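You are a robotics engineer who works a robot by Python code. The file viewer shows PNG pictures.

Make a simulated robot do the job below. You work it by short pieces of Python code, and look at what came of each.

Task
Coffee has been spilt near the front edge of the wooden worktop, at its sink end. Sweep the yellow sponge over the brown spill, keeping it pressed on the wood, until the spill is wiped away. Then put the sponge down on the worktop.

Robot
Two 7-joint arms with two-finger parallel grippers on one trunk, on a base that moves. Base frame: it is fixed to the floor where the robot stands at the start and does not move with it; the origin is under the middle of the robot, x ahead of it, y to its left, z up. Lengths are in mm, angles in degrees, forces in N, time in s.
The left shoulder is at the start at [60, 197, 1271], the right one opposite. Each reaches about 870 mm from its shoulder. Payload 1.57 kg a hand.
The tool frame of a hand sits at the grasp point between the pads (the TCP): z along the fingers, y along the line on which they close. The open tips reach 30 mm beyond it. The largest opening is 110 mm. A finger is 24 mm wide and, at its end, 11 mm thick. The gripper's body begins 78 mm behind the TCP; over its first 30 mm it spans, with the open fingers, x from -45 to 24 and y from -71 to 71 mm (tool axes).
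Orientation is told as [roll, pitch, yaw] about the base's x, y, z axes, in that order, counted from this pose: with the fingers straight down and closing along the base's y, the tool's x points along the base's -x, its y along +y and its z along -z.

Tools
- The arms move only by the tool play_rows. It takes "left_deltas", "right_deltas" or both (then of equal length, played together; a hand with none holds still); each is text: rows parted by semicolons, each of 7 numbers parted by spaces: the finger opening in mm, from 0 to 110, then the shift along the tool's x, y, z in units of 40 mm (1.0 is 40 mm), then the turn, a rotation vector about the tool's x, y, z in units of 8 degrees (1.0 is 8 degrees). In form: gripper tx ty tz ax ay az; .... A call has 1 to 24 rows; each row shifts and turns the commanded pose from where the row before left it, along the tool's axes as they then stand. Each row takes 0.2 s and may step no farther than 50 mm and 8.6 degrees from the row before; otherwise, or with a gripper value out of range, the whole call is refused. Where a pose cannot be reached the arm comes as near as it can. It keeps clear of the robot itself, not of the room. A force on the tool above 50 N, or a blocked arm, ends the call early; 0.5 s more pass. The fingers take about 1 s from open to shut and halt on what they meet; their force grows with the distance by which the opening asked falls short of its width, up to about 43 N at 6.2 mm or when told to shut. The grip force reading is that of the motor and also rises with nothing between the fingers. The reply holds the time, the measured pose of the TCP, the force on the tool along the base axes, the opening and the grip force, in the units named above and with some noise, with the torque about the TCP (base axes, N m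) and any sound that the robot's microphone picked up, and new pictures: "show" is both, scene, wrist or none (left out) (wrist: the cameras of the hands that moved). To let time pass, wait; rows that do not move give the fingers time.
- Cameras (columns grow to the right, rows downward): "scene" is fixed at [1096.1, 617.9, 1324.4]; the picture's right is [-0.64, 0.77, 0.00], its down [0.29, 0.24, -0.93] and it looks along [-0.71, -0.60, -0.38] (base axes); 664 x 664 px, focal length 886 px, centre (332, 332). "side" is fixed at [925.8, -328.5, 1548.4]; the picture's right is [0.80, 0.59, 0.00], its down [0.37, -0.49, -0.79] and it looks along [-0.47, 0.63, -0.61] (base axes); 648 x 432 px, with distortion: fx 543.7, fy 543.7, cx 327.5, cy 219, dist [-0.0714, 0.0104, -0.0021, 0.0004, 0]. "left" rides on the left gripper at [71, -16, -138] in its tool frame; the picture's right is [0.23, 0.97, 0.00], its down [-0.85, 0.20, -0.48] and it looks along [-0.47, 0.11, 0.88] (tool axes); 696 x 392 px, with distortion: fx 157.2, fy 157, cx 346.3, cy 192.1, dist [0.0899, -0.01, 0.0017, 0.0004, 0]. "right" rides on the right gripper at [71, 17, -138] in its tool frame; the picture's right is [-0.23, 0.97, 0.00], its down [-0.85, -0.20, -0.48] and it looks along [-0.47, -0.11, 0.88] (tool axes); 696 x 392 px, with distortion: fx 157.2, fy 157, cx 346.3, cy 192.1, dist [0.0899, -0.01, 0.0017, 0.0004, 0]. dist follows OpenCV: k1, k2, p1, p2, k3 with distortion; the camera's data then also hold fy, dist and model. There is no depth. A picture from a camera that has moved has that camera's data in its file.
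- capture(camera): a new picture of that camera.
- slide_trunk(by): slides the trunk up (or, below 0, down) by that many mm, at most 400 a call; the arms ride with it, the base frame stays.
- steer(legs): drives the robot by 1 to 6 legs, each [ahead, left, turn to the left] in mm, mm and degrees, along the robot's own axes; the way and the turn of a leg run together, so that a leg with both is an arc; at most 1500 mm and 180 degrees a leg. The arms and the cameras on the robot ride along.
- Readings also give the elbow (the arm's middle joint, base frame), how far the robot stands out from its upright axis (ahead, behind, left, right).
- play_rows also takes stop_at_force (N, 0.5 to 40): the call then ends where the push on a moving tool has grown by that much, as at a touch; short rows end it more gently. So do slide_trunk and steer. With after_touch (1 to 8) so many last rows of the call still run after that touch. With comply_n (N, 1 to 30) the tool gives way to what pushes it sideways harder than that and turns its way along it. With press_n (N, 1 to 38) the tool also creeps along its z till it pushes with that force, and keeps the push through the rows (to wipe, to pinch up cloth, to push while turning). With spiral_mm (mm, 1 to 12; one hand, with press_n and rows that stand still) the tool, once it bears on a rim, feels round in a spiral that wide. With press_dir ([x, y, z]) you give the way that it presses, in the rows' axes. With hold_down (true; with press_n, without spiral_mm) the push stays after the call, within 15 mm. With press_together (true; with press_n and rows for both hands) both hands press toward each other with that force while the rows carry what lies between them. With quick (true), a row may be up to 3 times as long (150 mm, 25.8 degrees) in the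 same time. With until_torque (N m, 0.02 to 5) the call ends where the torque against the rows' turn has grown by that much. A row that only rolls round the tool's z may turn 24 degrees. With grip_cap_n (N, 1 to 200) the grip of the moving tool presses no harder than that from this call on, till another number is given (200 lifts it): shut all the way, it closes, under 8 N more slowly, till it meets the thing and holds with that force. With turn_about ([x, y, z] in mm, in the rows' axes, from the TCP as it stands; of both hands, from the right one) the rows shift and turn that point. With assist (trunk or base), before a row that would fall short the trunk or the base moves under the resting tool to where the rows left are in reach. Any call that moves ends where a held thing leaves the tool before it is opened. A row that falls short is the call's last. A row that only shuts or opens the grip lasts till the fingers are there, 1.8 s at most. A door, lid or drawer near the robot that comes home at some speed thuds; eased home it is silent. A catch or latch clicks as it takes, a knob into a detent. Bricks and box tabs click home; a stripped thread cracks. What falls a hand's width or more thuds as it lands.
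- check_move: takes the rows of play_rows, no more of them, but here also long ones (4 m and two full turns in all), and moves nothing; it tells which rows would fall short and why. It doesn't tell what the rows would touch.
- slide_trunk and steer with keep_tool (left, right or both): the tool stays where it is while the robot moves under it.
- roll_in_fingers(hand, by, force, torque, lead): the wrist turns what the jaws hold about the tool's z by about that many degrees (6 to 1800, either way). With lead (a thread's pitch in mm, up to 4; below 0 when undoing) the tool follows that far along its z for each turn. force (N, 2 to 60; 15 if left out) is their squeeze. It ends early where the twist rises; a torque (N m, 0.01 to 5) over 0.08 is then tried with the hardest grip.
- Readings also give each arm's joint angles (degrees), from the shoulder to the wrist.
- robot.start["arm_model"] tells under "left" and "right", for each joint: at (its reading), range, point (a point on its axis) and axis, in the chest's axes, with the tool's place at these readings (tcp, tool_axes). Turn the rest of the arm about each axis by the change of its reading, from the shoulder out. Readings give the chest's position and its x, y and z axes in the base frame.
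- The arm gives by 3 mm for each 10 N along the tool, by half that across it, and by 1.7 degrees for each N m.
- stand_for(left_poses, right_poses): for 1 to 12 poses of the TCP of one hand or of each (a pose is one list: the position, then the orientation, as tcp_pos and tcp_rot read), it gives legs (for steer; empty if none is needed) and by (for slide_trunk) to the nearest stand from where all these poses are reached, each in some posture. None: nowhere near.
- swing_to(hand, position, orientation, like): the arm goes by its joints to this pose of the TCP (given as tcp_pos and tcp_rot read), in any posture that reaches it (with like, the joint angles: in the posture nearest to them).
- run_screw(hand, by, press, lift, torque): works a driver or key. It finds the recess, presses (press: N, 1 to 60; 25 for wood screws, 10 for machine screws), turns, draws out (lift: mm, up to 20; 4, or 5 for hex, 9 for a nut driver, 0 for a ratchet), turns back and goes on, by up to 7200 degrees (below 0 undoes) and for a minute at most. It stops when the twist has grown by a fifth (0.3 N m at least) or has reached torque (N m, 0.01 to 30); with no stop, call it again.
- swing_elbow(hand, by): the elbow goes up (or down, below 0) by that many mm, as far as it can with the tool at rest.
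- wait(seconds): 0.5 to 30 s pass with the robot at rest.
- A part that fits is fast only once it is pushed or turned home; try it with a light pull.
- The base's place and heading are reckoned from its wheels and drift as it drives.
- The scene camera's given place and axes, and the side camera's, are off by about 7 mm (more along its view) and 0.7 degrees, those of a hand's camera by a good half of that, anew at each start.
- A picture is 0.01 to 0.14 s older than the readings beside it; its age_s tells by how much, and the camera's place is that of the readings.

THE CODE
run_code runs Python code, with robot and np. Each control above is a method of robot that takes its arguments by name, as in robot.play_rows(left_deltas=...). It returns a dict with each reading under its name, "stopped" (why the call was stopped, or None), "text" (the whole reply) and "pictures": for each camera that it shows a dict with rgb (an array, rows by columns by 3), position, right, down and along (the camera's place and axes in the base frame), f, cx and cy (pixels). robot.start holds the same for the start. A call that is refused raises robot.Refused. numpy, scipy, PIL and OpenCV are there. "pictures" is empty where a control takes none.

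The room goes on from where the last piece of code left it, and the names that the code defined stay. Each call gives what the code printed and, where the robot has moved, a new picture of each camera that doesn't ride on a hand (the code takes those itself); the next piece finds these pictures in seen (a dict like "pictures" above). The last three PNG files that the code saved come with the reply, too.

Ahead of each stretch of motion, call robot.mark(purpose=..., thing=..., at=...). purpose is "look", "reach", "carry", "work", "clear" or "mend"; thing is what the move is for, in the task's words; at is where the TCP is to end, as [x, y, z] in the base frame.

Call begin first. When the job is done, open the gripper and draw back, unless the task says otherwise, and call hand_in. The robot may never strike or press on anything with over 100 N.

Request:
begin()

```text
The code runs in /workdir/runs/start0.
clock: 0.0
left_tcp_pos: [370.1, 302.2, 1219.8]
left_tcp_rot: [0.0, 0.1, 0.0]
left_wrist_force: [0.8, -0.8, 0.6]
left_ft_torque: [-0.01, 0.0, -0.02]
left_finger_gap: 110.2
left_grip_force: 0.1
left_joint angles: [17.0, 0.1, -1.7, 118.5, 0.0, 61.4, -18.7]
left_elbow: [93.0, 208.6, 1581.5]
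right_tcp_pos: [448.5, -29.3, 1143.4]
right_tcp_rot: [0.1, 0.2, 0.0]
right_wrist_force: [-0.2, -0.4, -0.2]
right_ft_torque: [-0.02, -0.03, 0.01]
right_finger_gap: 110.0
right_grip_force: 0.0
right_joint angles: [-23.7, 22.6, -0.4, 104.1, 0.2, 53.3, 23.1]
right_elbow: [198.6, -134.9, 1542.8]
trunk travel left (down, up): [-766.0, 224.0]
robot x, y, heading: [-3.2, -0.4, 0.1]
stands out: [502.0, 290.0, 373.0, 284.0]
chest position: [2.5, 2.1, 1271.4]
chest axes: [[1.0, 0.0, -0.0017], [0.0, 1.0, -0.0009], [0.0017, 0.0009, 1.0]]
at 0 s; pictures: scene, side
```

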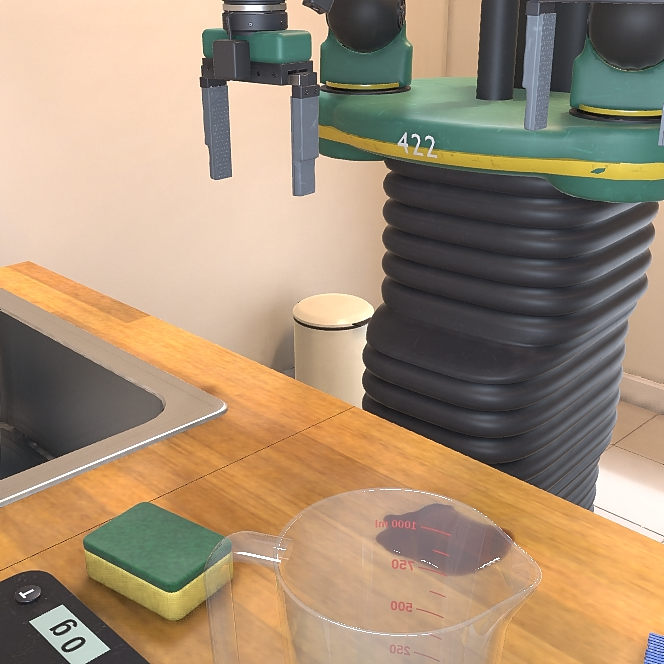

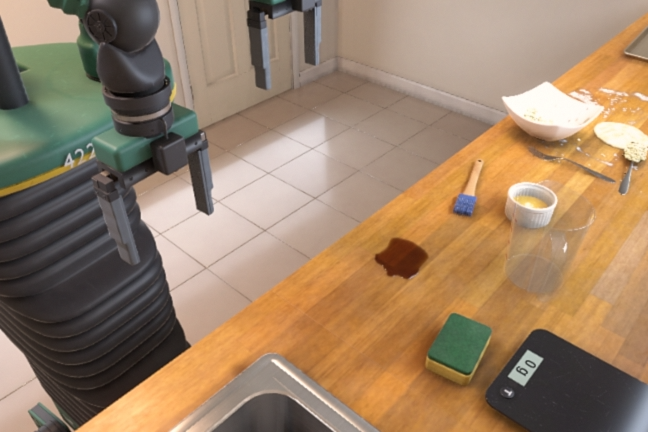

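```python
from PIL import Image
import cv2
print(robot.start.keys())
P={}
for c in ['scene','side','left','right']:
    r=robot.capture(camera=c)
    P[c]=r['pictures'][c]
    print(c,{k:v for k,v in P[c].items() if k!='rgb'})
def save(p,name,box=None,s=1):
    im=Image.fromarray(p['rgb'] if isinstance(p,dict) else p)
    if box: im=im.crop(box)
    im=im.resize((int(im.width*s),int(im.height*s)),Image.BICUBIC); im.save(name)
save(P['left'],'l.png',s=2);save(P['right'],'r.png',s=2)
save(P['side'],'s.png',(340,170,648,432),4)
print(robot.start['arm_model'])
```

```text
dict_keys(['stopped', 'text', 'clock', 'left_tcp_pos', 'left_tcp_rot', 'left_wrist_force', 'left_ft_torque', 'left_finger_gap', 'left_grip_force', 'left_joint angles', 'left_elbow', 'right_tcp_pos', 'right_tcp_rot', 'right_wrist_force', 'right_ft_torque', 'right_finger_gap', 'right_grip_force', 'right_joint angles', 'right_elbow', 'trunk travel left (down, up)', 'robot x, y, heading', 'stands out', 'chest position', 'chest axes', 'pictures', 'arm_model'])
scene {'position': array([1096.1,  617.9, 1324.4]), 'right': array([-0.6427,  0.7661,  0.    ]), 'down': array([ 0.2881,  0.2417, -0.9266]), 'along': array([-0.7099, -0.5955, -0.376 ]), 'f': 886.2, 'cx': 332.0, 'cy': 332.0, 'age_s': 0.117}
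side {'position': array([ 925.8, -328.5, 1548.4]), 'right': array([0.8041, 0.5945, 0.    ]), 'down': array([ 0.3654, -0.4942, -0.7888]), 'along': array([-0.469 ,  0.6343, -0.6146]), 'f': 543.7, 'cx': 327.5, 'cy': 219.0, 'fy': 543.7, 'dist': array([-0.0714,  0.0104, -0.0021,  0.0004,  0.    ]), 'model': 'radial', 'age_s': 0.065}
left {'position': array([ 298.6,  285.2, 1358.4]), 'right': array([-0.2281,  0.9737, -0.0011]), 'down': array([0.8559, 0.2011, 0.4765]), 'along': array([ 0.4642,  0.1078, -0.8792]), 'f': 157.2, 'cx': 346.3, 'cy': 192.1, 'fy': 157.0, 'dist': array([ 0.0899, -0.01  ,  0.0017,  0.0004,  0.    ]), 'model': 'radial', 'age_s': 0.05}
right {'position': array([ 378.3,  -12.1, 1280.4]), 'right': array([ 0.2263,  0.974 , -0.0019]), 'down': array([ 0.8557, -0.1978,  0.4781]), 'along': array([ 0.4653, -0.1097, -0.8783]), 'f': 157.2, 'cx': 346.3, 'cy': 192.1, 'fy': 157.0, 'dist': array([ 0.0899, -0.01  ,  0.0017,  0.0004,  0.    ]), 'model': 'radial', 'age_s': 0.031}
{'left': {'at': [17.01, 0.12, -1.68, 118.49, 0.01, 61.36, -18.7], 'range': [[-129.0, 129.0], [-18.0, 155.0], [-147.0, 147.0], [2.0, 147.0], [-164.0, 164.0], [-115.0, 115.0], [-172.0, 172.0]], 'point': [[58.0, 196.1, -98.8], [57.8, 196.1, 1.2], [57.8, 196.0, 94.4], [91.5, 207.3, 311.9], [190.0, 240.6, 295.8], [365.1, 299.9, 195.4], [365.3, 300.0, 125.4]], 'axis': [[-0.0017, -0.0009, 1.0], [-0.2925, 0.9563, 0.0004], [-0.0002, 0.0003, -1.0], [-0.3204, 0.9473, 0.0004], [-0.8325, -0.2818, 0.4771], [-0.3205, 0.9472, 0.0001], [-0.0024, -0.0009, 1.0]], 'slides': [False, False, False, False, False, False, False], 'tcp': [365.7, 300.1, -47.6], 'tool_axes': [[-1.0, 0.0, -0.0024], [0.0, 1.0, 0.0009], [0.0024, 0.0009, -1.0]]}, 'right': {'at': [-23.65, 22.59, -0.38, 104.07, 0.19, 53.3, 23.13], 'range': [[-129.0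, 129.0], [-18.0, 155.0], [-147.0, 147.0], [2.0, 147.0], [-164.0, 164.0], [-115.0, 115.0], [-172.0, 172.0]], 'point': [[58.0, -198.2, -99.1], [57.8, -198.3, 0.9], [90.4, -184.0, 87.0], [196.7, -137.8, 274.3], [289.2, -98.0, 243.9], [444.6, -31.5, 118.6], [444.8, -31.4, 48.6]], 'axis': [[0.0017, 0.0009, -1.0], [-0.4012, 0.916, 0.0001], [0.3503, 0.1533, 0.924], [-0.3955, 0.9185, -0.0024], [0.7385, 0.3164, -0.5955], [-0.3936, 0.9193, 0.0003], [0.0024, 0.0013, -1.0]], 'slides': [False, False, False, False, False, False, False], 'tcp': [445.2, -31.2, -124.4], 'tool_axes': [[-1.0, -0.0009, -0.0024], [-0.0009, 1.0, 0.0013], [0.0024, 0.0013, -1.0]]}}
at 0 s; pictures: l.png, r.png, s.png
```

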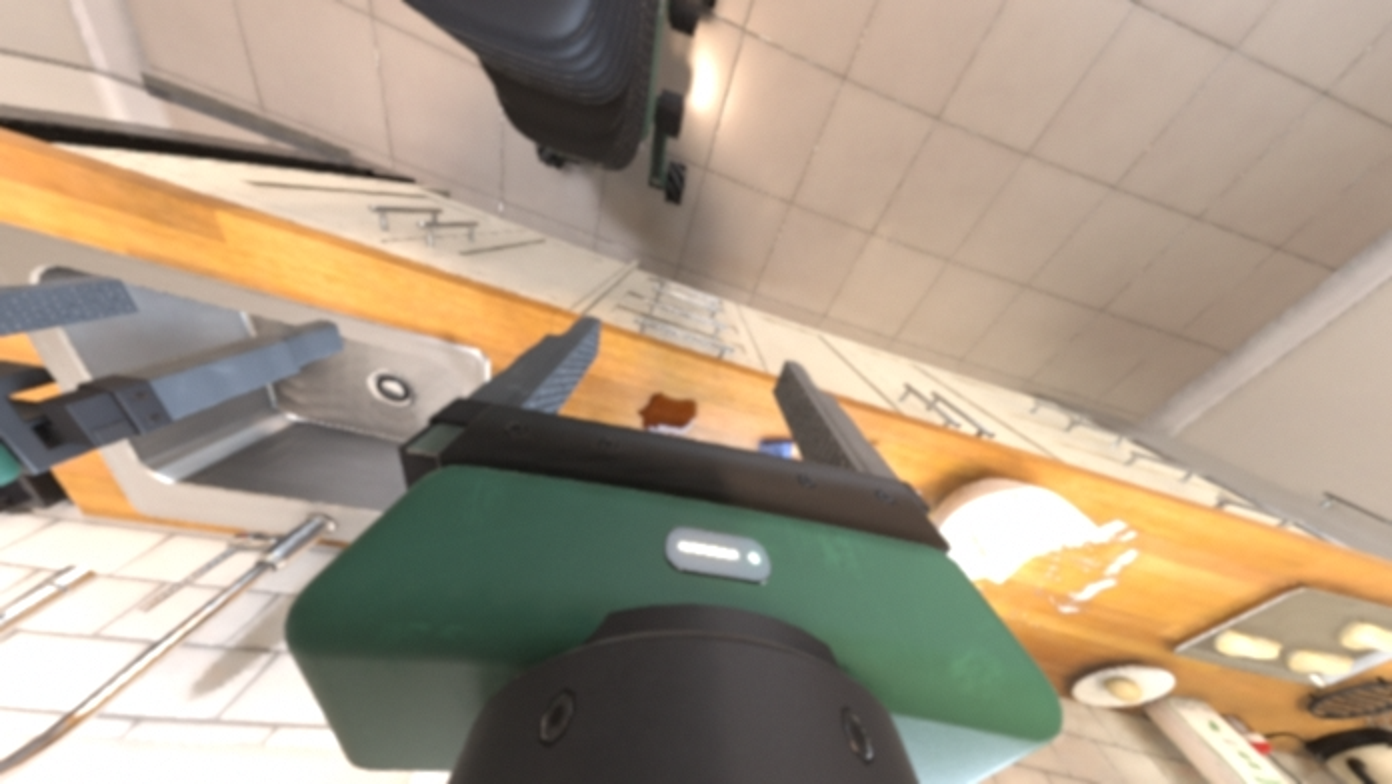

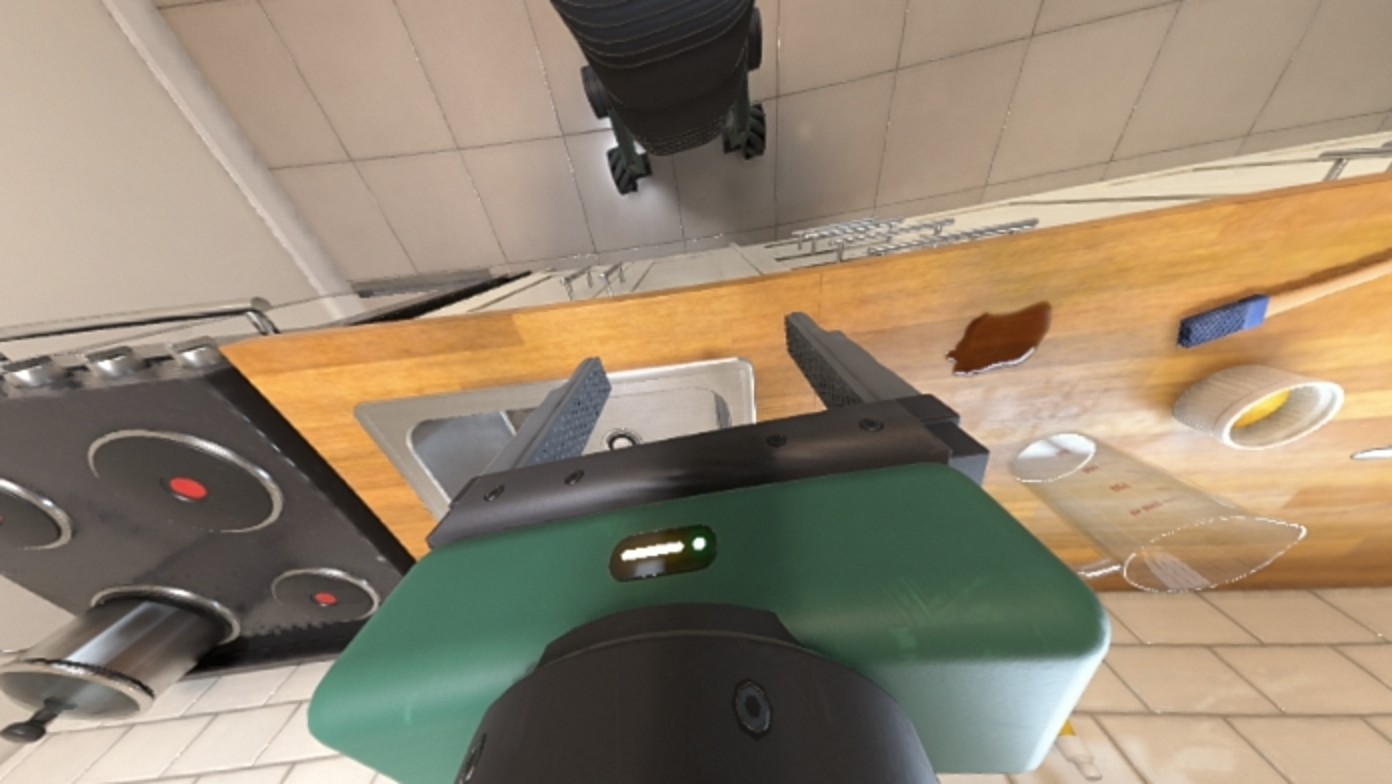

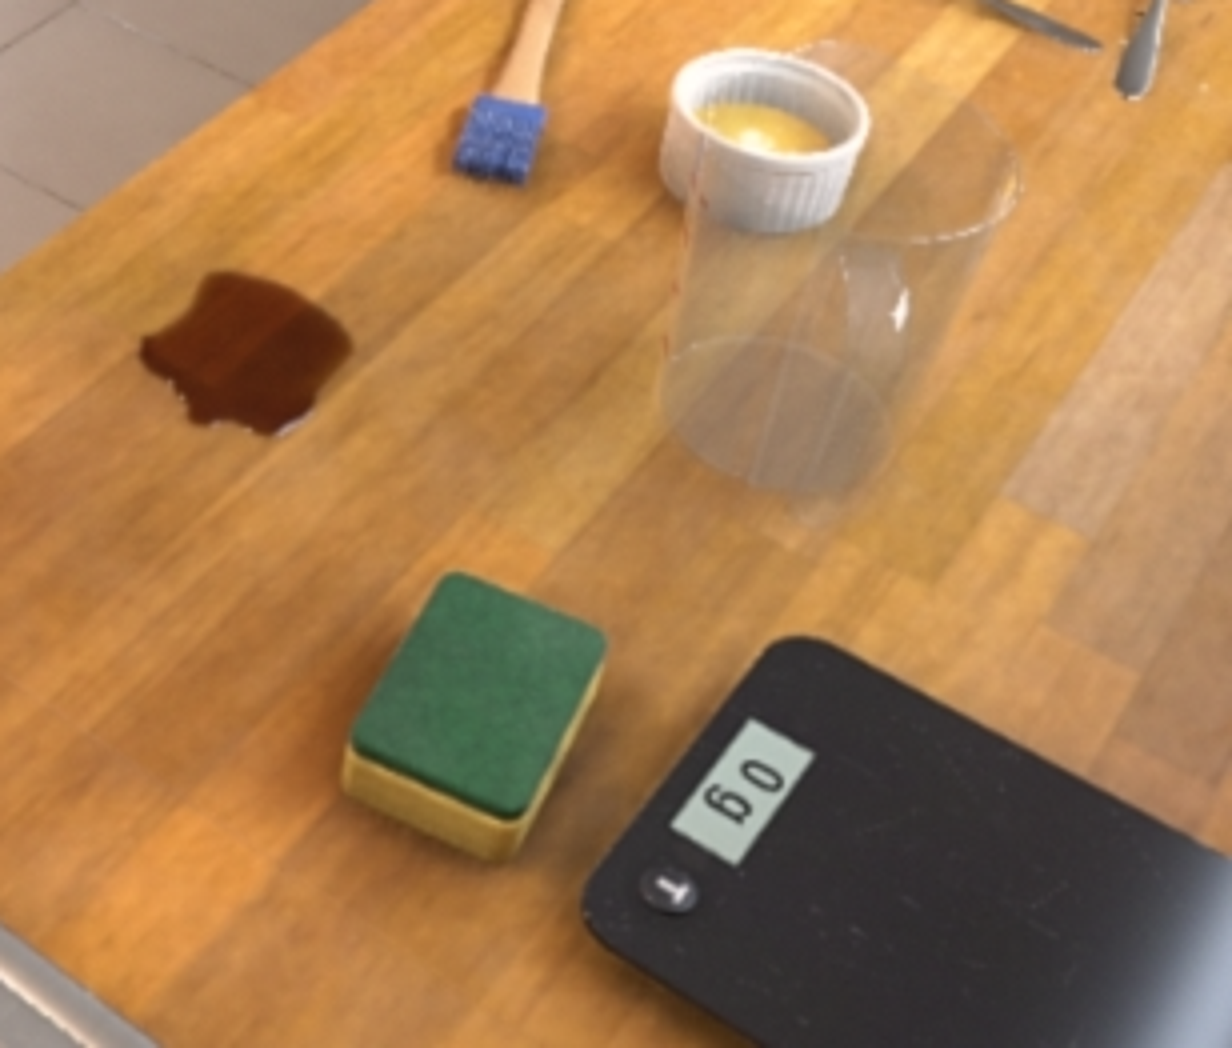

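```python
save(P['scene'],'a.png',(0,470,300,664),4)
save(P['scene'],'b.png',(260,440,664,664),3)
save(P['right'],'c.png',(440,110,696,310),5)
def ray(p,u,v):
    K=np.array([[p['f'],0,p['cx']],[0,p.get('fy',p['f']),p['cy']],[0,0,1]])
    d=np.array(p.get('dist',np.zeros(5)),float)
    x,y=cv2.undistortPointsIter(np.array([[[u,v]]],float),K,d,None,None,(3,100,1e-9))[0,0]
    r=x*p['right']+y*p['down']+p['along']
    return np.array(p['position'],float),r/np.linalg.norm(r)
def onz(p,u,v,z):
    o,r=ray(p,u,v); return o+r*(z-o[2])/r[2]
def tri(*obs):
    A=np.zeros((3,3));b=np.zeros(3);R=[ray(*o) for o in obs]
    for o,r in R:
        M=np.eye(3)-np.outer(r,r);A+=M;b+=M@o
    X=np.linalg.solve(A,b)
    return X.round(1),[round(np.linalg.norm(np.cross(X-o,r)),1) for o,r in R]
def proj(p,X):
    X=np.atleast_2d(np.array(X,float))-p['position']
    c=np.stack([X@p['right'],X@p['down'],X@p['along']],1)
    K=np.array([[p['f'],0,p['cx']],[0,p.get('fy',p['f']),p['cy']],[0,0,1]])
    return cv2.projectPoints(c,np.zeros(3),np.zeros(3),K,np.array(p.get('dist',np.zeros(5)),float))[0][:,0]
```

```text
at 0 s; pictures: a.png, b.png, c.png
```

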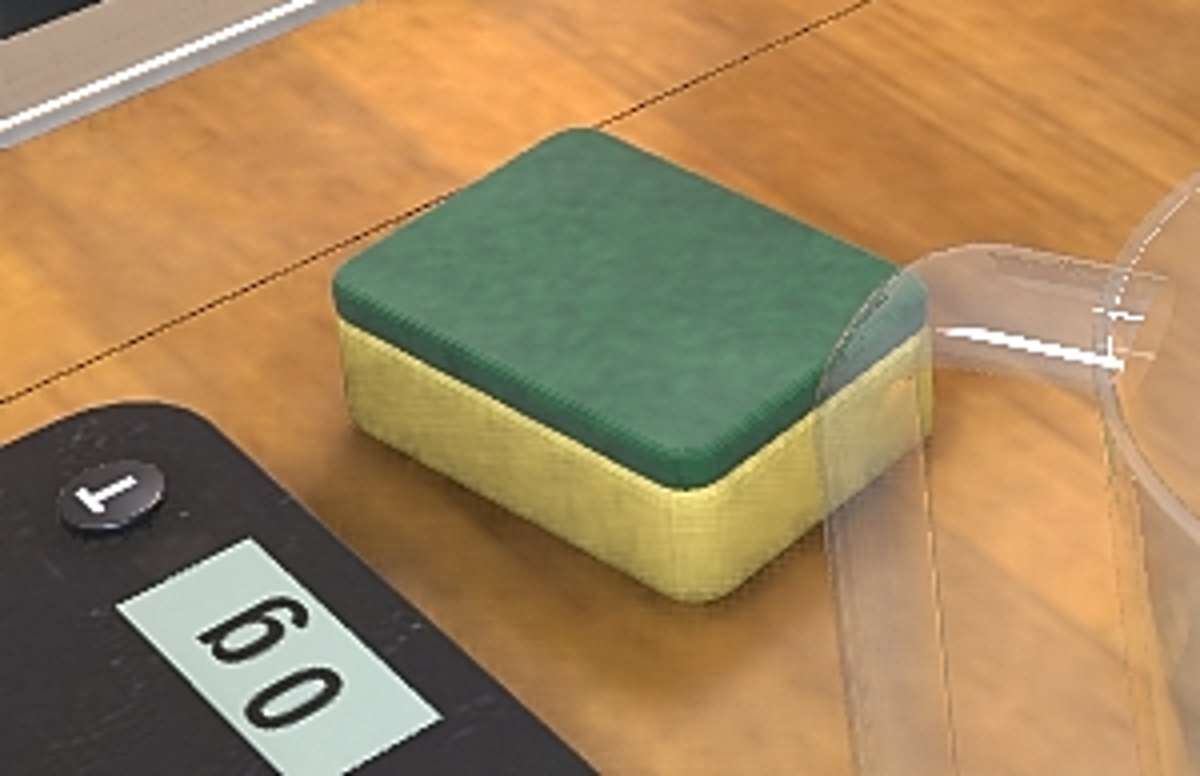

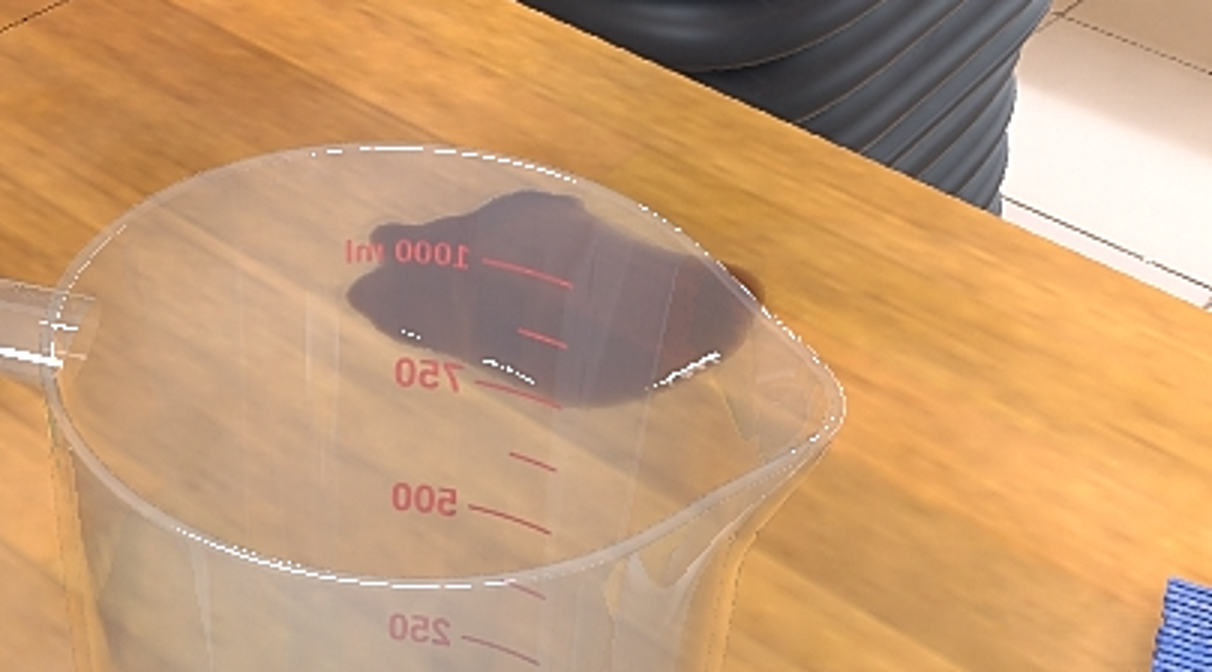

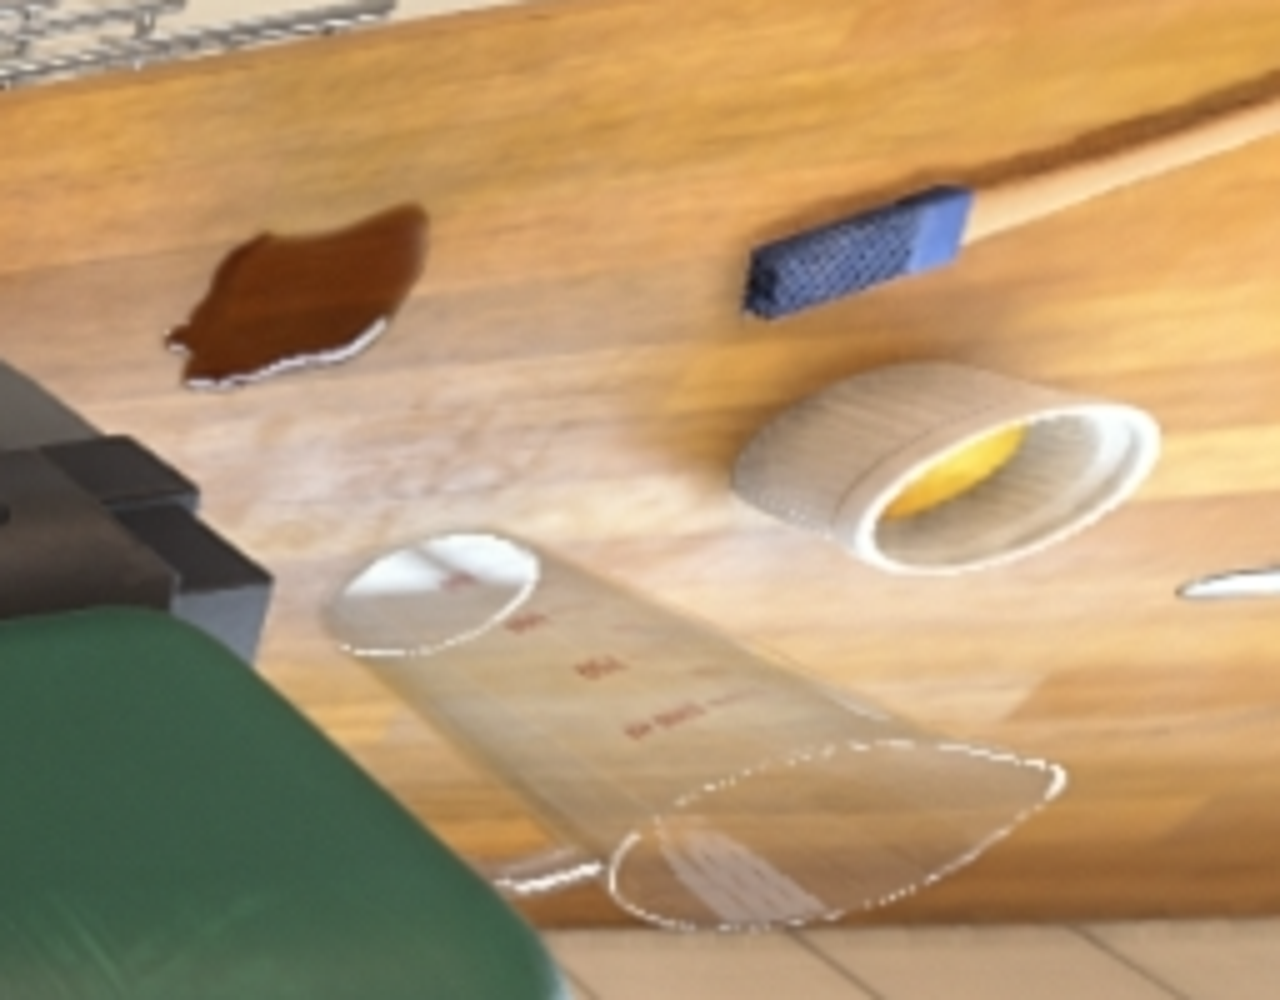

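```python
A=lambda u,v:(P['scene'],u/4-.5,470+v/4-.5)
B=lambda u,v:(P['scene'],260+u/3-.5,440+v/3-.5)
S=lambda u,v:(P['side'],340+u/4-.5,170+v/4-.5)
C=lambda u,v:(P['right'],440+u/5-.5,110+v/5-.5)
L=lambda u,v:(P['left'],u/2-.5,v/2-.5)
print('sponge')
for a,s in [((580,118),(345,738)),((322,280),(520,818)),((685,462),(615,632)),((940,285),(448,562))]:
    print(tri(A(*a),S(*s)))
print('bottom',tri(A(352,420),S(505,862)))
print('scale',tri(A(110,493),S(668,888)),tri(A(250,538),S(672,827)),tri(A(442,718),S(750,718)),tri(A(116,605),S(738,864)))
print('spill',tri(B(560,300),S(250,350),C(305,300),L(668,412)))
print(tri(B(750,272),S(215,272),C(415,207),L(694,402)))
print(tri(B(375,232),S(192,420),C(168,340)))
print(tri(B(350,295),S(280,434),C(190,385)))
print('sink corner',tri((P['scene'],226,407),(P['side'],271,353),(P['right'],375,179.5)))
print('jug spout',tri(B(843,410),S(828,42),C(1063,778)))
print('jug base',tri(S(778,415),C(433,595)))
print('jug handle',tri(B(50,320),S(870,255),C(605,865)))
print('brush',tri(S(455,168),C(752,255),B(1170,580)))
```

```text
sponge
(array([748.8, 132.9, 947.9]), [np.float64(6.3), np.float64(6.3)])
(array([811.6, 138. , 947.3]), [np.float64(6.7), np.float64(6.7)])
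(array([805.6, 230.2, 950.4]), [np.float64(6.4), np.float64(6.4)])
(array([742.2, 226.1, 949.4]), [np.float64(5.1), np.float64(5.1)])
bottom (array([810.4, 140.5, 917.9]), [np.float64(6.3), np.float64(6.3)])
scale (array([862. , 148.1, 937.2]), [np.float64(6.4), np.float64(6.4)]) (array([853. , 173.8, 935.3]), [np.float64(6.9), np.float64(6.9)]) (array([858.4, 233.5, 936.1]), [np.float64(6.3), np.float64(6.3)]) (array([876.9, 171.8, 935.9]), [np.float64(7.0), np.float64(7.0)])
spill (array([600.2, 312.9, 910.2]), [np.float64(6.9), np.float64(11.1), np.float64(6.1), np.float64(4.9)])
(array([564.1, 347.3, 913.9]), [np.float64(7.9), np.float64(8.7), np.float64(9.8), np.float64(0.3)])
(array([607.5, 258.9, 912.9]), [np.float64(5.7), np.float64(7.7), np.float64(8.2)])
(array([638.4, 273.2, 913. ]), [np.float64(8.0), np.float64(10.4), np.float64(9.7)])
sink corner (array([556.5,  23. , 914.8]), [np.float64(5.4), np.float64(6.9), np.float64(3.6)])
jug spout (array([ 773.5,  470.6, 1054.8]), [np.float64(7.2), np.float64(6.5), np.float64(9.5)])
jug base (array([811.8, 418.4, 902.2]), [np.float64(5.9), np.float64(5.9)])
jug handle (array([ 827.7,  355.1, 1046.8]), [np.float64(7.1), np.float64(8.5), np.float64(9.4)])
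brush (array([618.1, 477.7, 918.3]), [np.float64(9.9), np.float64(12.2), np.float64(11.3)])
at 0 s; pictures: none, as the robot has not moved
```

```python
print('edge')
for u,v in [(30,262),(353,406),(600,513),(663,541)]: print(onz(P['scene'],u,v,912).round())
for u,v in [(80,429),(250,303),(400,194),(505,118)]: print(onz(P['side'],u,v,912).round())
for u,v in [(110,173),(258,155),(410,133),(690,87)]: print(onz(P['right'],u,v,912).round())
print('wheels',onz(P['right'],314,96,60).round(),onz(P['right'],376,79,60).round(),onz(P['left'],338,101,60).round())
print('scale',[onz(*S(u,v),935).round() for u,v in [(585,900),(680,765),(775,645)]],[onz(*A(u,v),935).round() for u,v in [(200,418),(400,597),(597,772)]])
for yaw in (94,-86,4):
    print(yaw,robot.stand_for(left_poses=[[777,182,950,0,0,yaw],[777,182,1020,0,0,yaw],[560,230,950,0,0,yaw],[640,400,950,0,0,yaw]]))
save(P['scene'],'a.png',(180,60,360,220),6)
save(P['scene'],'b.png',(490,0,664,160),6)
save(P['side'],'c.png',(80,0,340,280),4)
```

```text
edge
[ 397. -575.  912.]
[458. 111. 912.]
[479. 388. 912.]
[484. 443. 912.]
[ 446. -219.  912.]
[470.  80. 912.]
[509. 482. 912.]
[554. 929. 912.]
[ 406. -562.  912.]
[ 432. -234.  912.]
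[462. 110. 912.]
[505. 558. 912.]
wheels [ 286. -208.   60.] [291. 194.  60.] [289. 222.  60.]
scale [array([847., 126., 935.]), array([852., 197., 935.]), array([860., 269., 935.])] [array([832., 139., 935.]), array([838., 204., 935.]), array([843., 260., 935.])]
94 {'stopped': None, 'text': 'legs: [[150.0, -75.0, 0.0], [0.0, 0.0, -30.0]]\nby: 0.0', 'legs': [[150.0, -75.0, 0.0], [0.0, 0.0, -30.0]], 'by': 0.0, 'pictures': {}}
-86 {'stopped': None, 'text': 'legs: [[150.0, -75.0, 0.0], [0.0, 0.0, -30.0]]\nby: 0.0', 'legs': [[150.0, -75.0, 0.0], [0.0, 0.0, -30.0]], 'by': 0.0, 'pictures': {}}
4 {'stopped': None, 'text': 'legs: [[150.0, -75.0, 0.0], [0.0, 0.0, -30.0]]\nby: 0.0', 'legs': [[150.0, -75.0, 0.0], [0.0, 0.0, -30.0]], 'by': 0.0, 'pictures': {}}
at 0 s; pictures: scene, side, a.png, b.png, c.png
```

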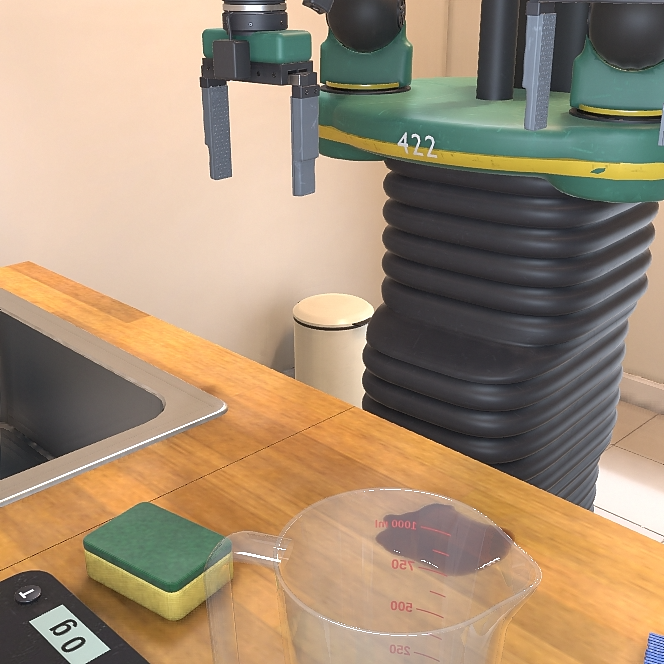

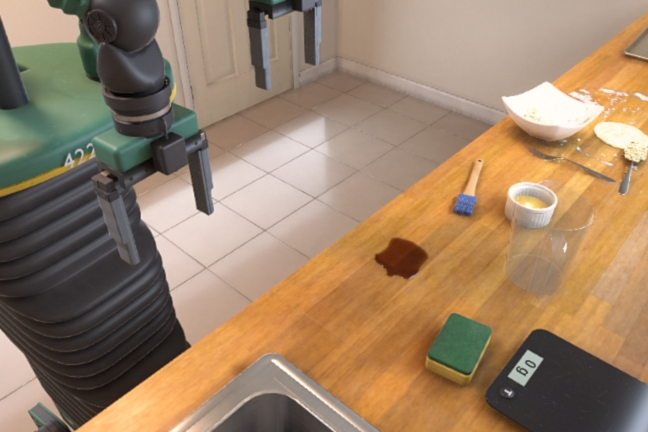

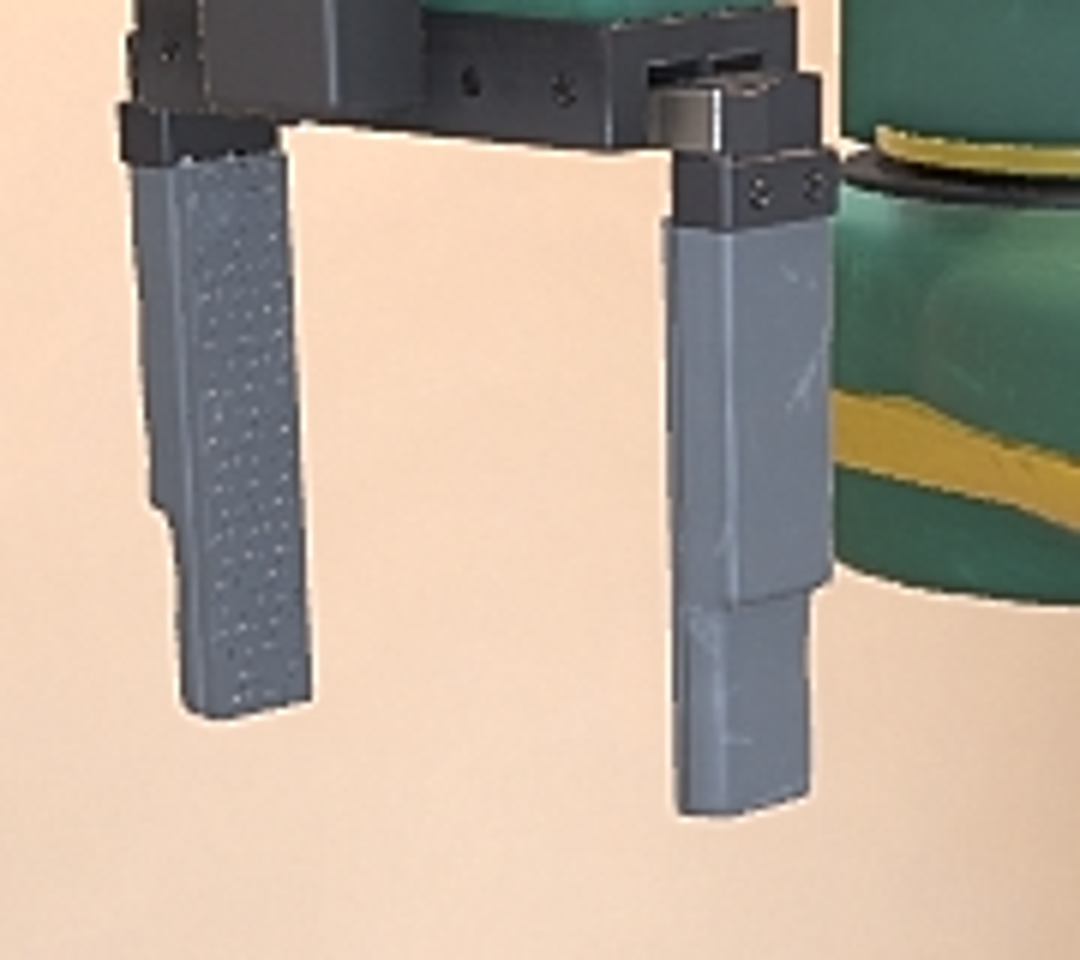

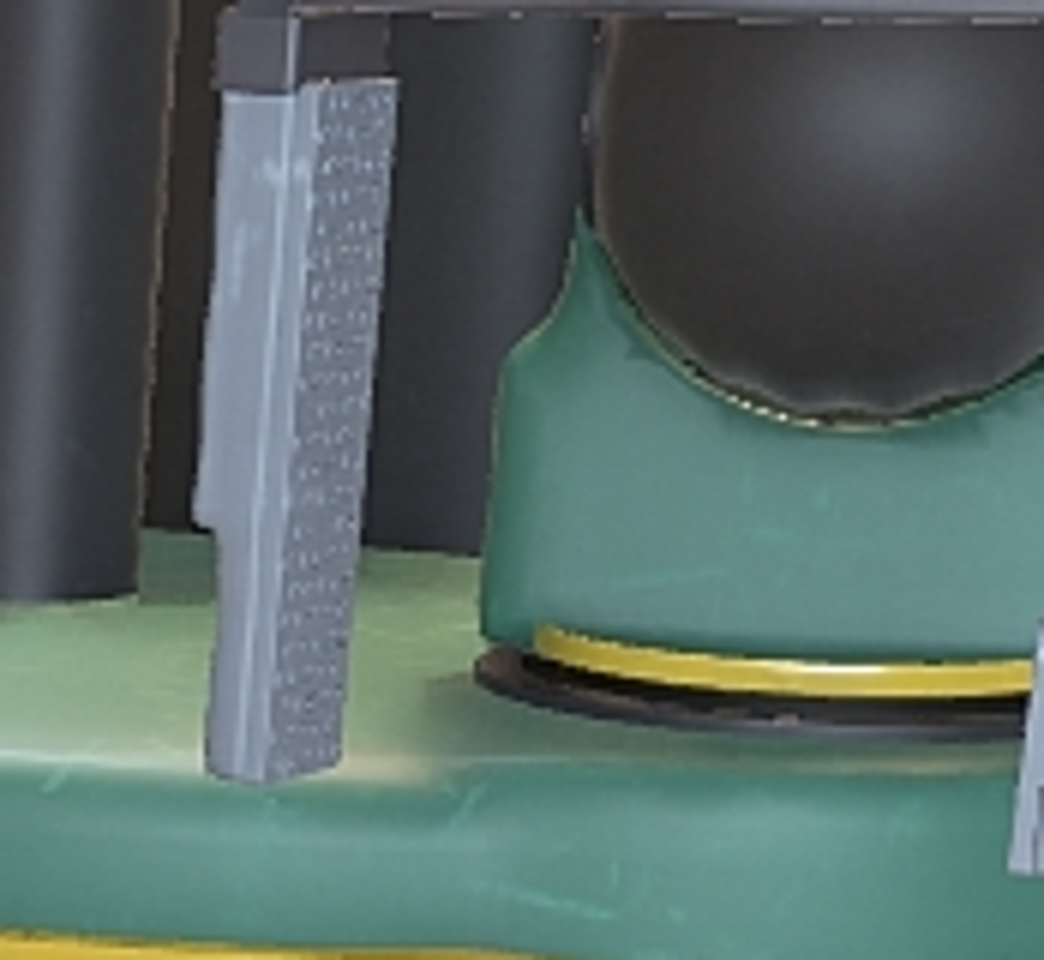

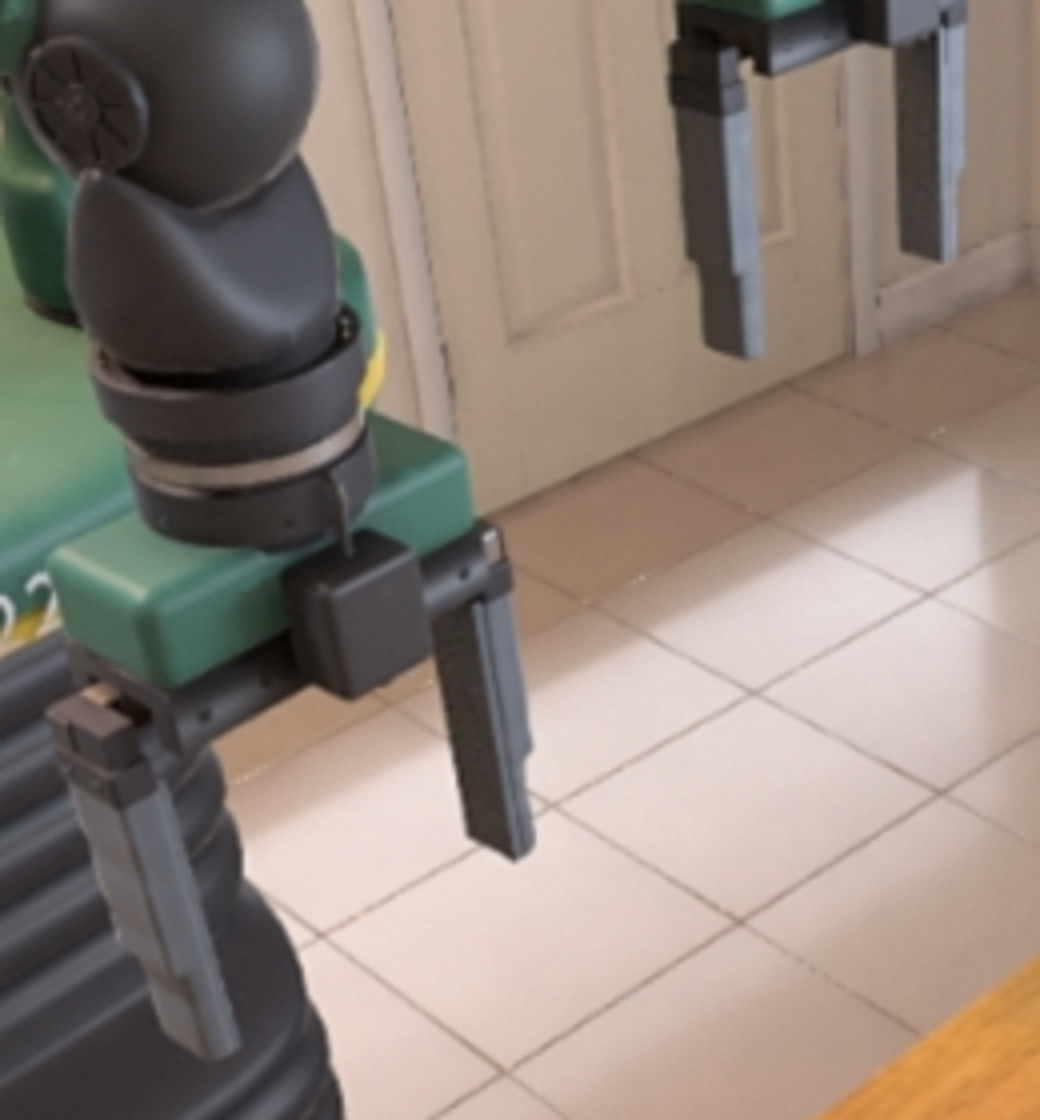

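```python
from scipy.optimize import least_squares
from scipy.spatial.transform import Rotation as Rot
a=lambda u,v:('scene',180+u/6-.5,60+v/6-.5)
b=lambda u,v:('scene',490+u/6-.5,v/6-.5)
c=lambda u,v:('side',80+u/4-.5,v/4-.5)
known=[(a(222,720),(460.5,-84.3,1113.4)),(a(312,700),(436.5,-84.3,1113.4)),(a(676,812),(460.5,25.7,1113.4)),(a(808,795),(436.5,36.7,1113.4)),
(b(268,783),(382.1,247.2,1189.8)),(b(340,765),(358.1,247.2,1189.8)),(b(1010,872),(382.1,357.2,1189.8)),
(c(468,838),(436.5,25.7,1113.4)),(c(516,862),(460.5,25.7,1113.4)),(c(240,1048),(460.5,-84.3,1113.4)),(c(165,1035),(436.5,-95.3,1113.4)),
(c(704,346),(358.1,236.2,1189.8)),(c(765,354),(382.1,247.2,1189.8)),(c(900,250),(358.1,357.2,1189.8)),(c(942,263),(382.1,357.2,1189.8))]
nm={id(P[k]):k for k in P}
N=lambda o:(nm[id(o[0])],o[1],o[2])
ties=[[A(580,118),S(345,738)],[A(322,280),S(520,818)],[A(685,462),S(615,632)],[A(940,285),S(448,562)],
[A(110,493),S(668,888)],[A(250,538),S(672,827)],[A(442,718),S(750,718)],[A(116,605),S(738,864)],
[B(560,300),S(250,350),C(305,300),L(668,412)],[B(750,272),S(215,272),C(415,207),L(694,402)],[B(375,232),S(192,420),C(168,340)],[B(350,295),S(280,434),C(190,385)],
[(P['scene'],226,407),(P['side'],271,353),(P['right'],375,179.5)],[B(843,410),S(828,42),C(1063,778)]]
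X0=np.array([tri(*t)[0] for t in ties]); ties=[[N(o) for o in t] for t in ties]
cams=['scene','side','left','right']
def adj(p,d):
    q=dict(p);R=Rot.from_rotvec(np.radians(d[3:])).as_matrix()
    q['position']=p['position']+d[:3]
    for k in('right','down','along'):q[k]=R@p[k]
    return q
def res(x):
    Q={k:adj(P[k],x[6*i:6*i+6]) for i,k in enumerate(cams)};X=x[24:].reshape(-1,3);r=[]
    for i in range(4):
        s=1 if i<2 else .6
        r+=list(x[6*i:6*i+3]/(6*s))+list(x[6*i+3:6*i+6]/(.5*s))
    for (k,u,v),Y in known:r+=list((proj(Q[k],Y)[0]-(u,v))/.8)
    for t,Y in zip(ties,X):
        for k,u,v in t:r+=list((proj(Q[k],Y)[0]-(u,v))/1.2)
    r+=list((X[8:12,2]-X[8:12,2].mean())/1)+list((X[:4,2]-X[:4,2].mean())/1)
    return np.array(r)
sol=least_squares(res,np.r_[np.zeros(24),X0.ravel()])
D={k:sol.x[6*i:6*i+6] for i,k in enumerate(cams)}
Q={k:adj(P[k],D[k]) for k in cams}
print(sol.cost,sol.x[:24].reshape(4,6).round(2));X=sol.x[24:].reshape(-1,3);print(X.round(1));print('sponge',X[:4].mean(0))
zt=X[8:12,2].mean()
def top(p,z,x0=430,x1=930,y0=50,y1=550,s=2):
    xs=np.arange(x1,x0,-1/s);ys=np.arange(y1,y0,-1/s)
    G=np.stack(np.meshgrid(xs,ys,indexing='ij'),-1);G=np.concatenate([G,np.full(G.shape[:2]+(1,),z)],-1)
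    uv=proj(p,G.reshape(-1,3)).reshape(G.shape[:2]+(2,)).astype(np.float32)
    im=cv2.remap(p['rgb'],uv[...,0],uv[...,1],cv2.INTER_CUBIC)
    for x in range(int(np.ceil(x0/50)*50),x1,50):
        r=int((x1-x)*s);cv2.putText(im,str(x),(2,r),0,.5,(255,255,255),1)
        for y in range(int(np.ceil(y0/50)*50),y1,50):
            cv2.drawMarker(im,(int((y1-y)*s),r),(255,255,255),0,7,1)
    for y in range(int(np.ceil(y0/50)*50),y1,50):cv2.putText(im,str(y),(int((y1-y)*s)-12,14),0,.5,(255,255,255),1)
    return im
save(top(Q['side'],zt),'a.png');save(top(Q['scene'],zt),'b.png')
zs=X[:4,2].mean()
save(np.hstack([top(Q[k],zs,700,880,100,270,4) for k in('scene','side')]),'c.png')
```

```text
17.196474293674015 [[ 6.39  1.89 -1.68 -0.1  -0.34  0.03]
 [-2.42  0.38 -3.68 -0.29  0.27  0.3 ]
 [-0.1   0.28  0.04  0.01 -0.    0.03]
 [-0.62  0.25  4.28  0.12 -0.13  0.23]]
[[ 746.3  127.1  941.1]
 [ 809.8  132.5  940.9]
 [ 802.4  224.4  941.7]
 [ 739.3  220.4  941.1]
 [ 860.8  142.7  930.1]
 [ 851.2  168.6  927.9]
 [ 856.5  228.4  927.7]
 [ 875.3  166.7  928.6]
 [ 601.1  312.9  908.7]
 [ 562.   346.2  910. ]
 [ 607.3  257.6  909.3]
 [ 637.4  271.4  910. ]
 [ 557.3   19.   911.3]
 [ 770.4  470.1 1051.4]]
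sponge [774.43951562 176.09590886 941.2113896 ]
at 0 s; pictures: a.png, b.png, c.png
```

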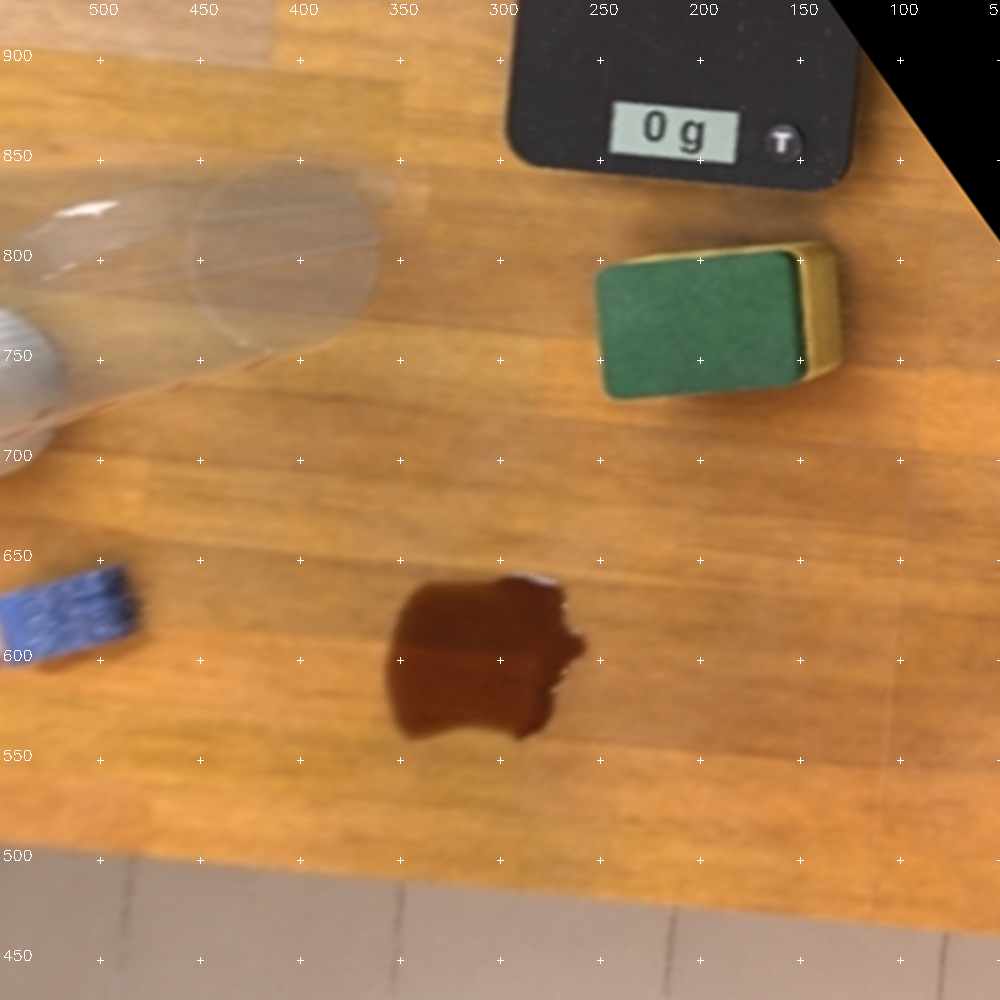

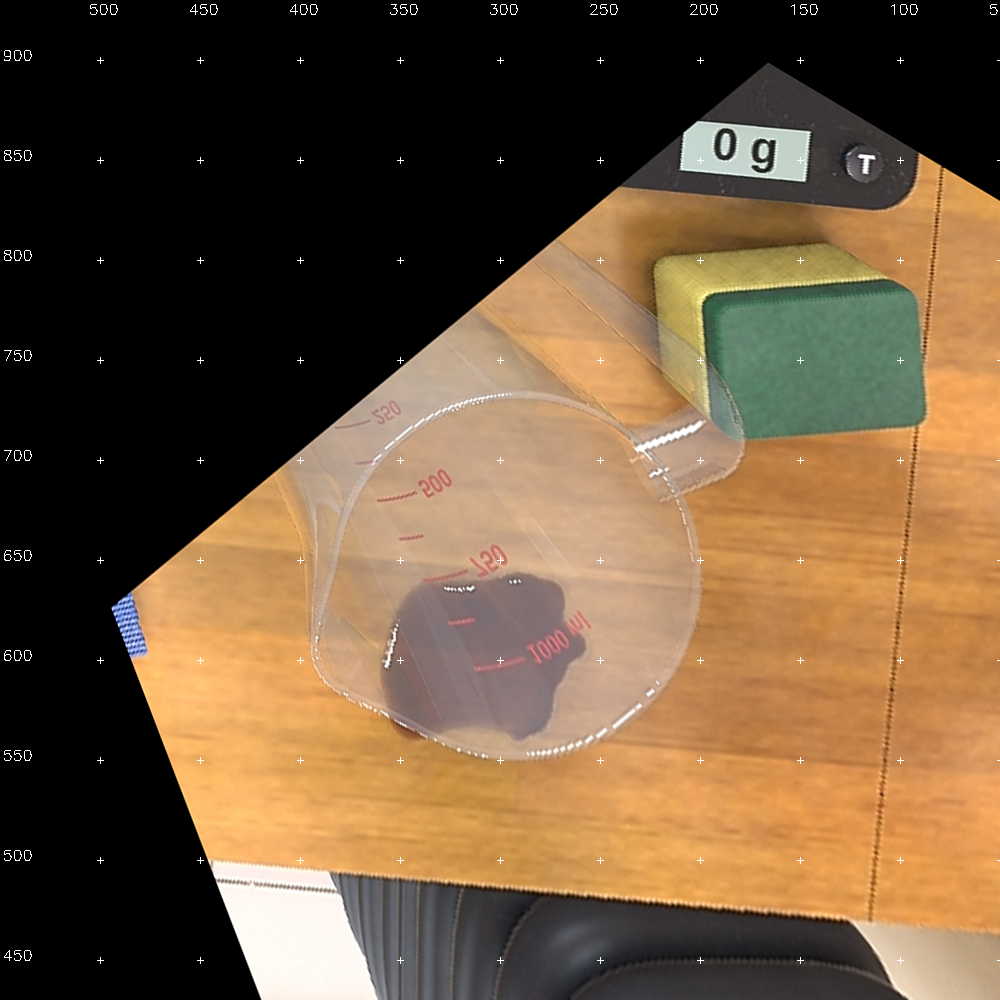

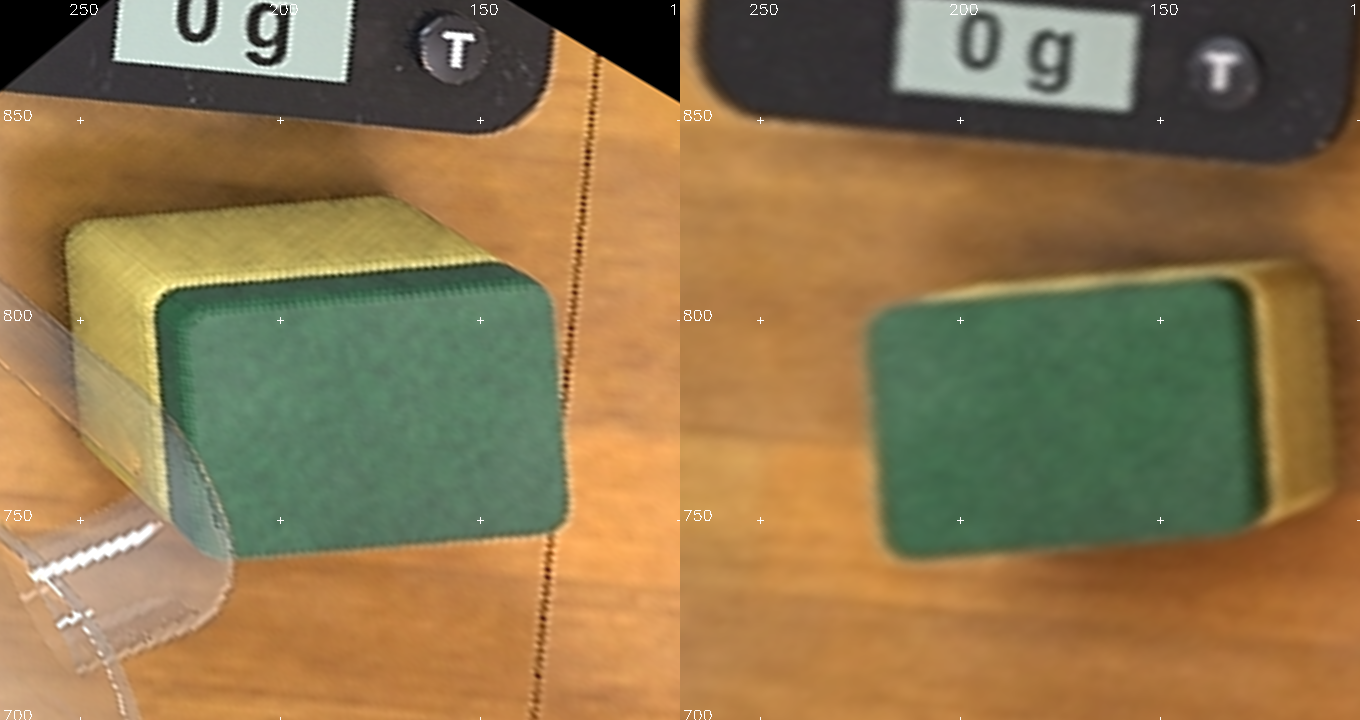

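```python
R0=np.diag([-1.,1,-1])
def RM(rpy): return Rot.from_euler('xyz',rpy,degrees=True).as_matrix()@R0
def rows(p,rpy,way):
    p=np.array(p,float);R=RM(rpy);out=[]
    for g,q,e in way:
        q=np.array(q,float);R2=RM(e)
        d=R.T@(q-p)/40;w=np.degrees(Rot.from_matrix(R.T@R2).as_rotvec())/8
        out.append(' '.join(f'{v:.4f}' for v in [g,*d,*w]));p,R=q,R2
    return '; '.join(out)
robot.mark(purpose='reach',thing='yellow sponge',at=[775,176,950])
r=robot.steer(legs=[[115,0,-5]])
print(r['text'])
print(robot.check_move(left_deltas=rows(r['left_tcp_pos'],r['left_tcp_rot'],[(86,(775,176,1010),(0,0,94.5)),(86,(775,176,950),(0,0,94.5))]))['text'])
```

```text
clock: 1.7
left_tcp_pos: [508.7, 266.0, 1219.3]
left_tcp_rot: [-0.1, 0.3, -5.0]
left_wrist_force: [0.1, 0.2, 0.1]
left_ft_torque: [0.05, 0.02, 0.01]
left_finger_gap: 110.2
left_grip_force: 0.0
left_joint angles: [17.0, 0.3, -1.7, 118.3, 0.1, 61.5, -18.7]
left_elbow: [223.8, 195.4, 1581.9]
right_tcp_pos: [560.0, -72.4, 1142.1]
right_tcp_rot: [-0.1, 0.3, -4.9]
right_wrist_force: [0.4, -0.6, 0.5]
right_ft_torque: [0.0, 0.03, -0.02]
right_finger_gap: 110.0
right_grip_force: 0.0
right_joint angles: [-23.7, 22.7, -0.4, 103.9, 0.2, 53.4, 23.2]
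right_elbow: [299.1, -158.8, 1542.3]
trunk travel left (down, up): [-766.0, 224.0]
robot x, y, heading: [112.6, -4.7, -4.8]
stands out: [505.0, 325.0, 374.0, 287.0]
chest position: [116.9, -4.4, 1270.7]
chest axes: [[0.9963, -0.0864, -0.0039], [0.0864, 0.9963, -0.001], [0.004, 0.0006, 1.0]]
every row is in reach
at 2 s; pictures: scene, side
```

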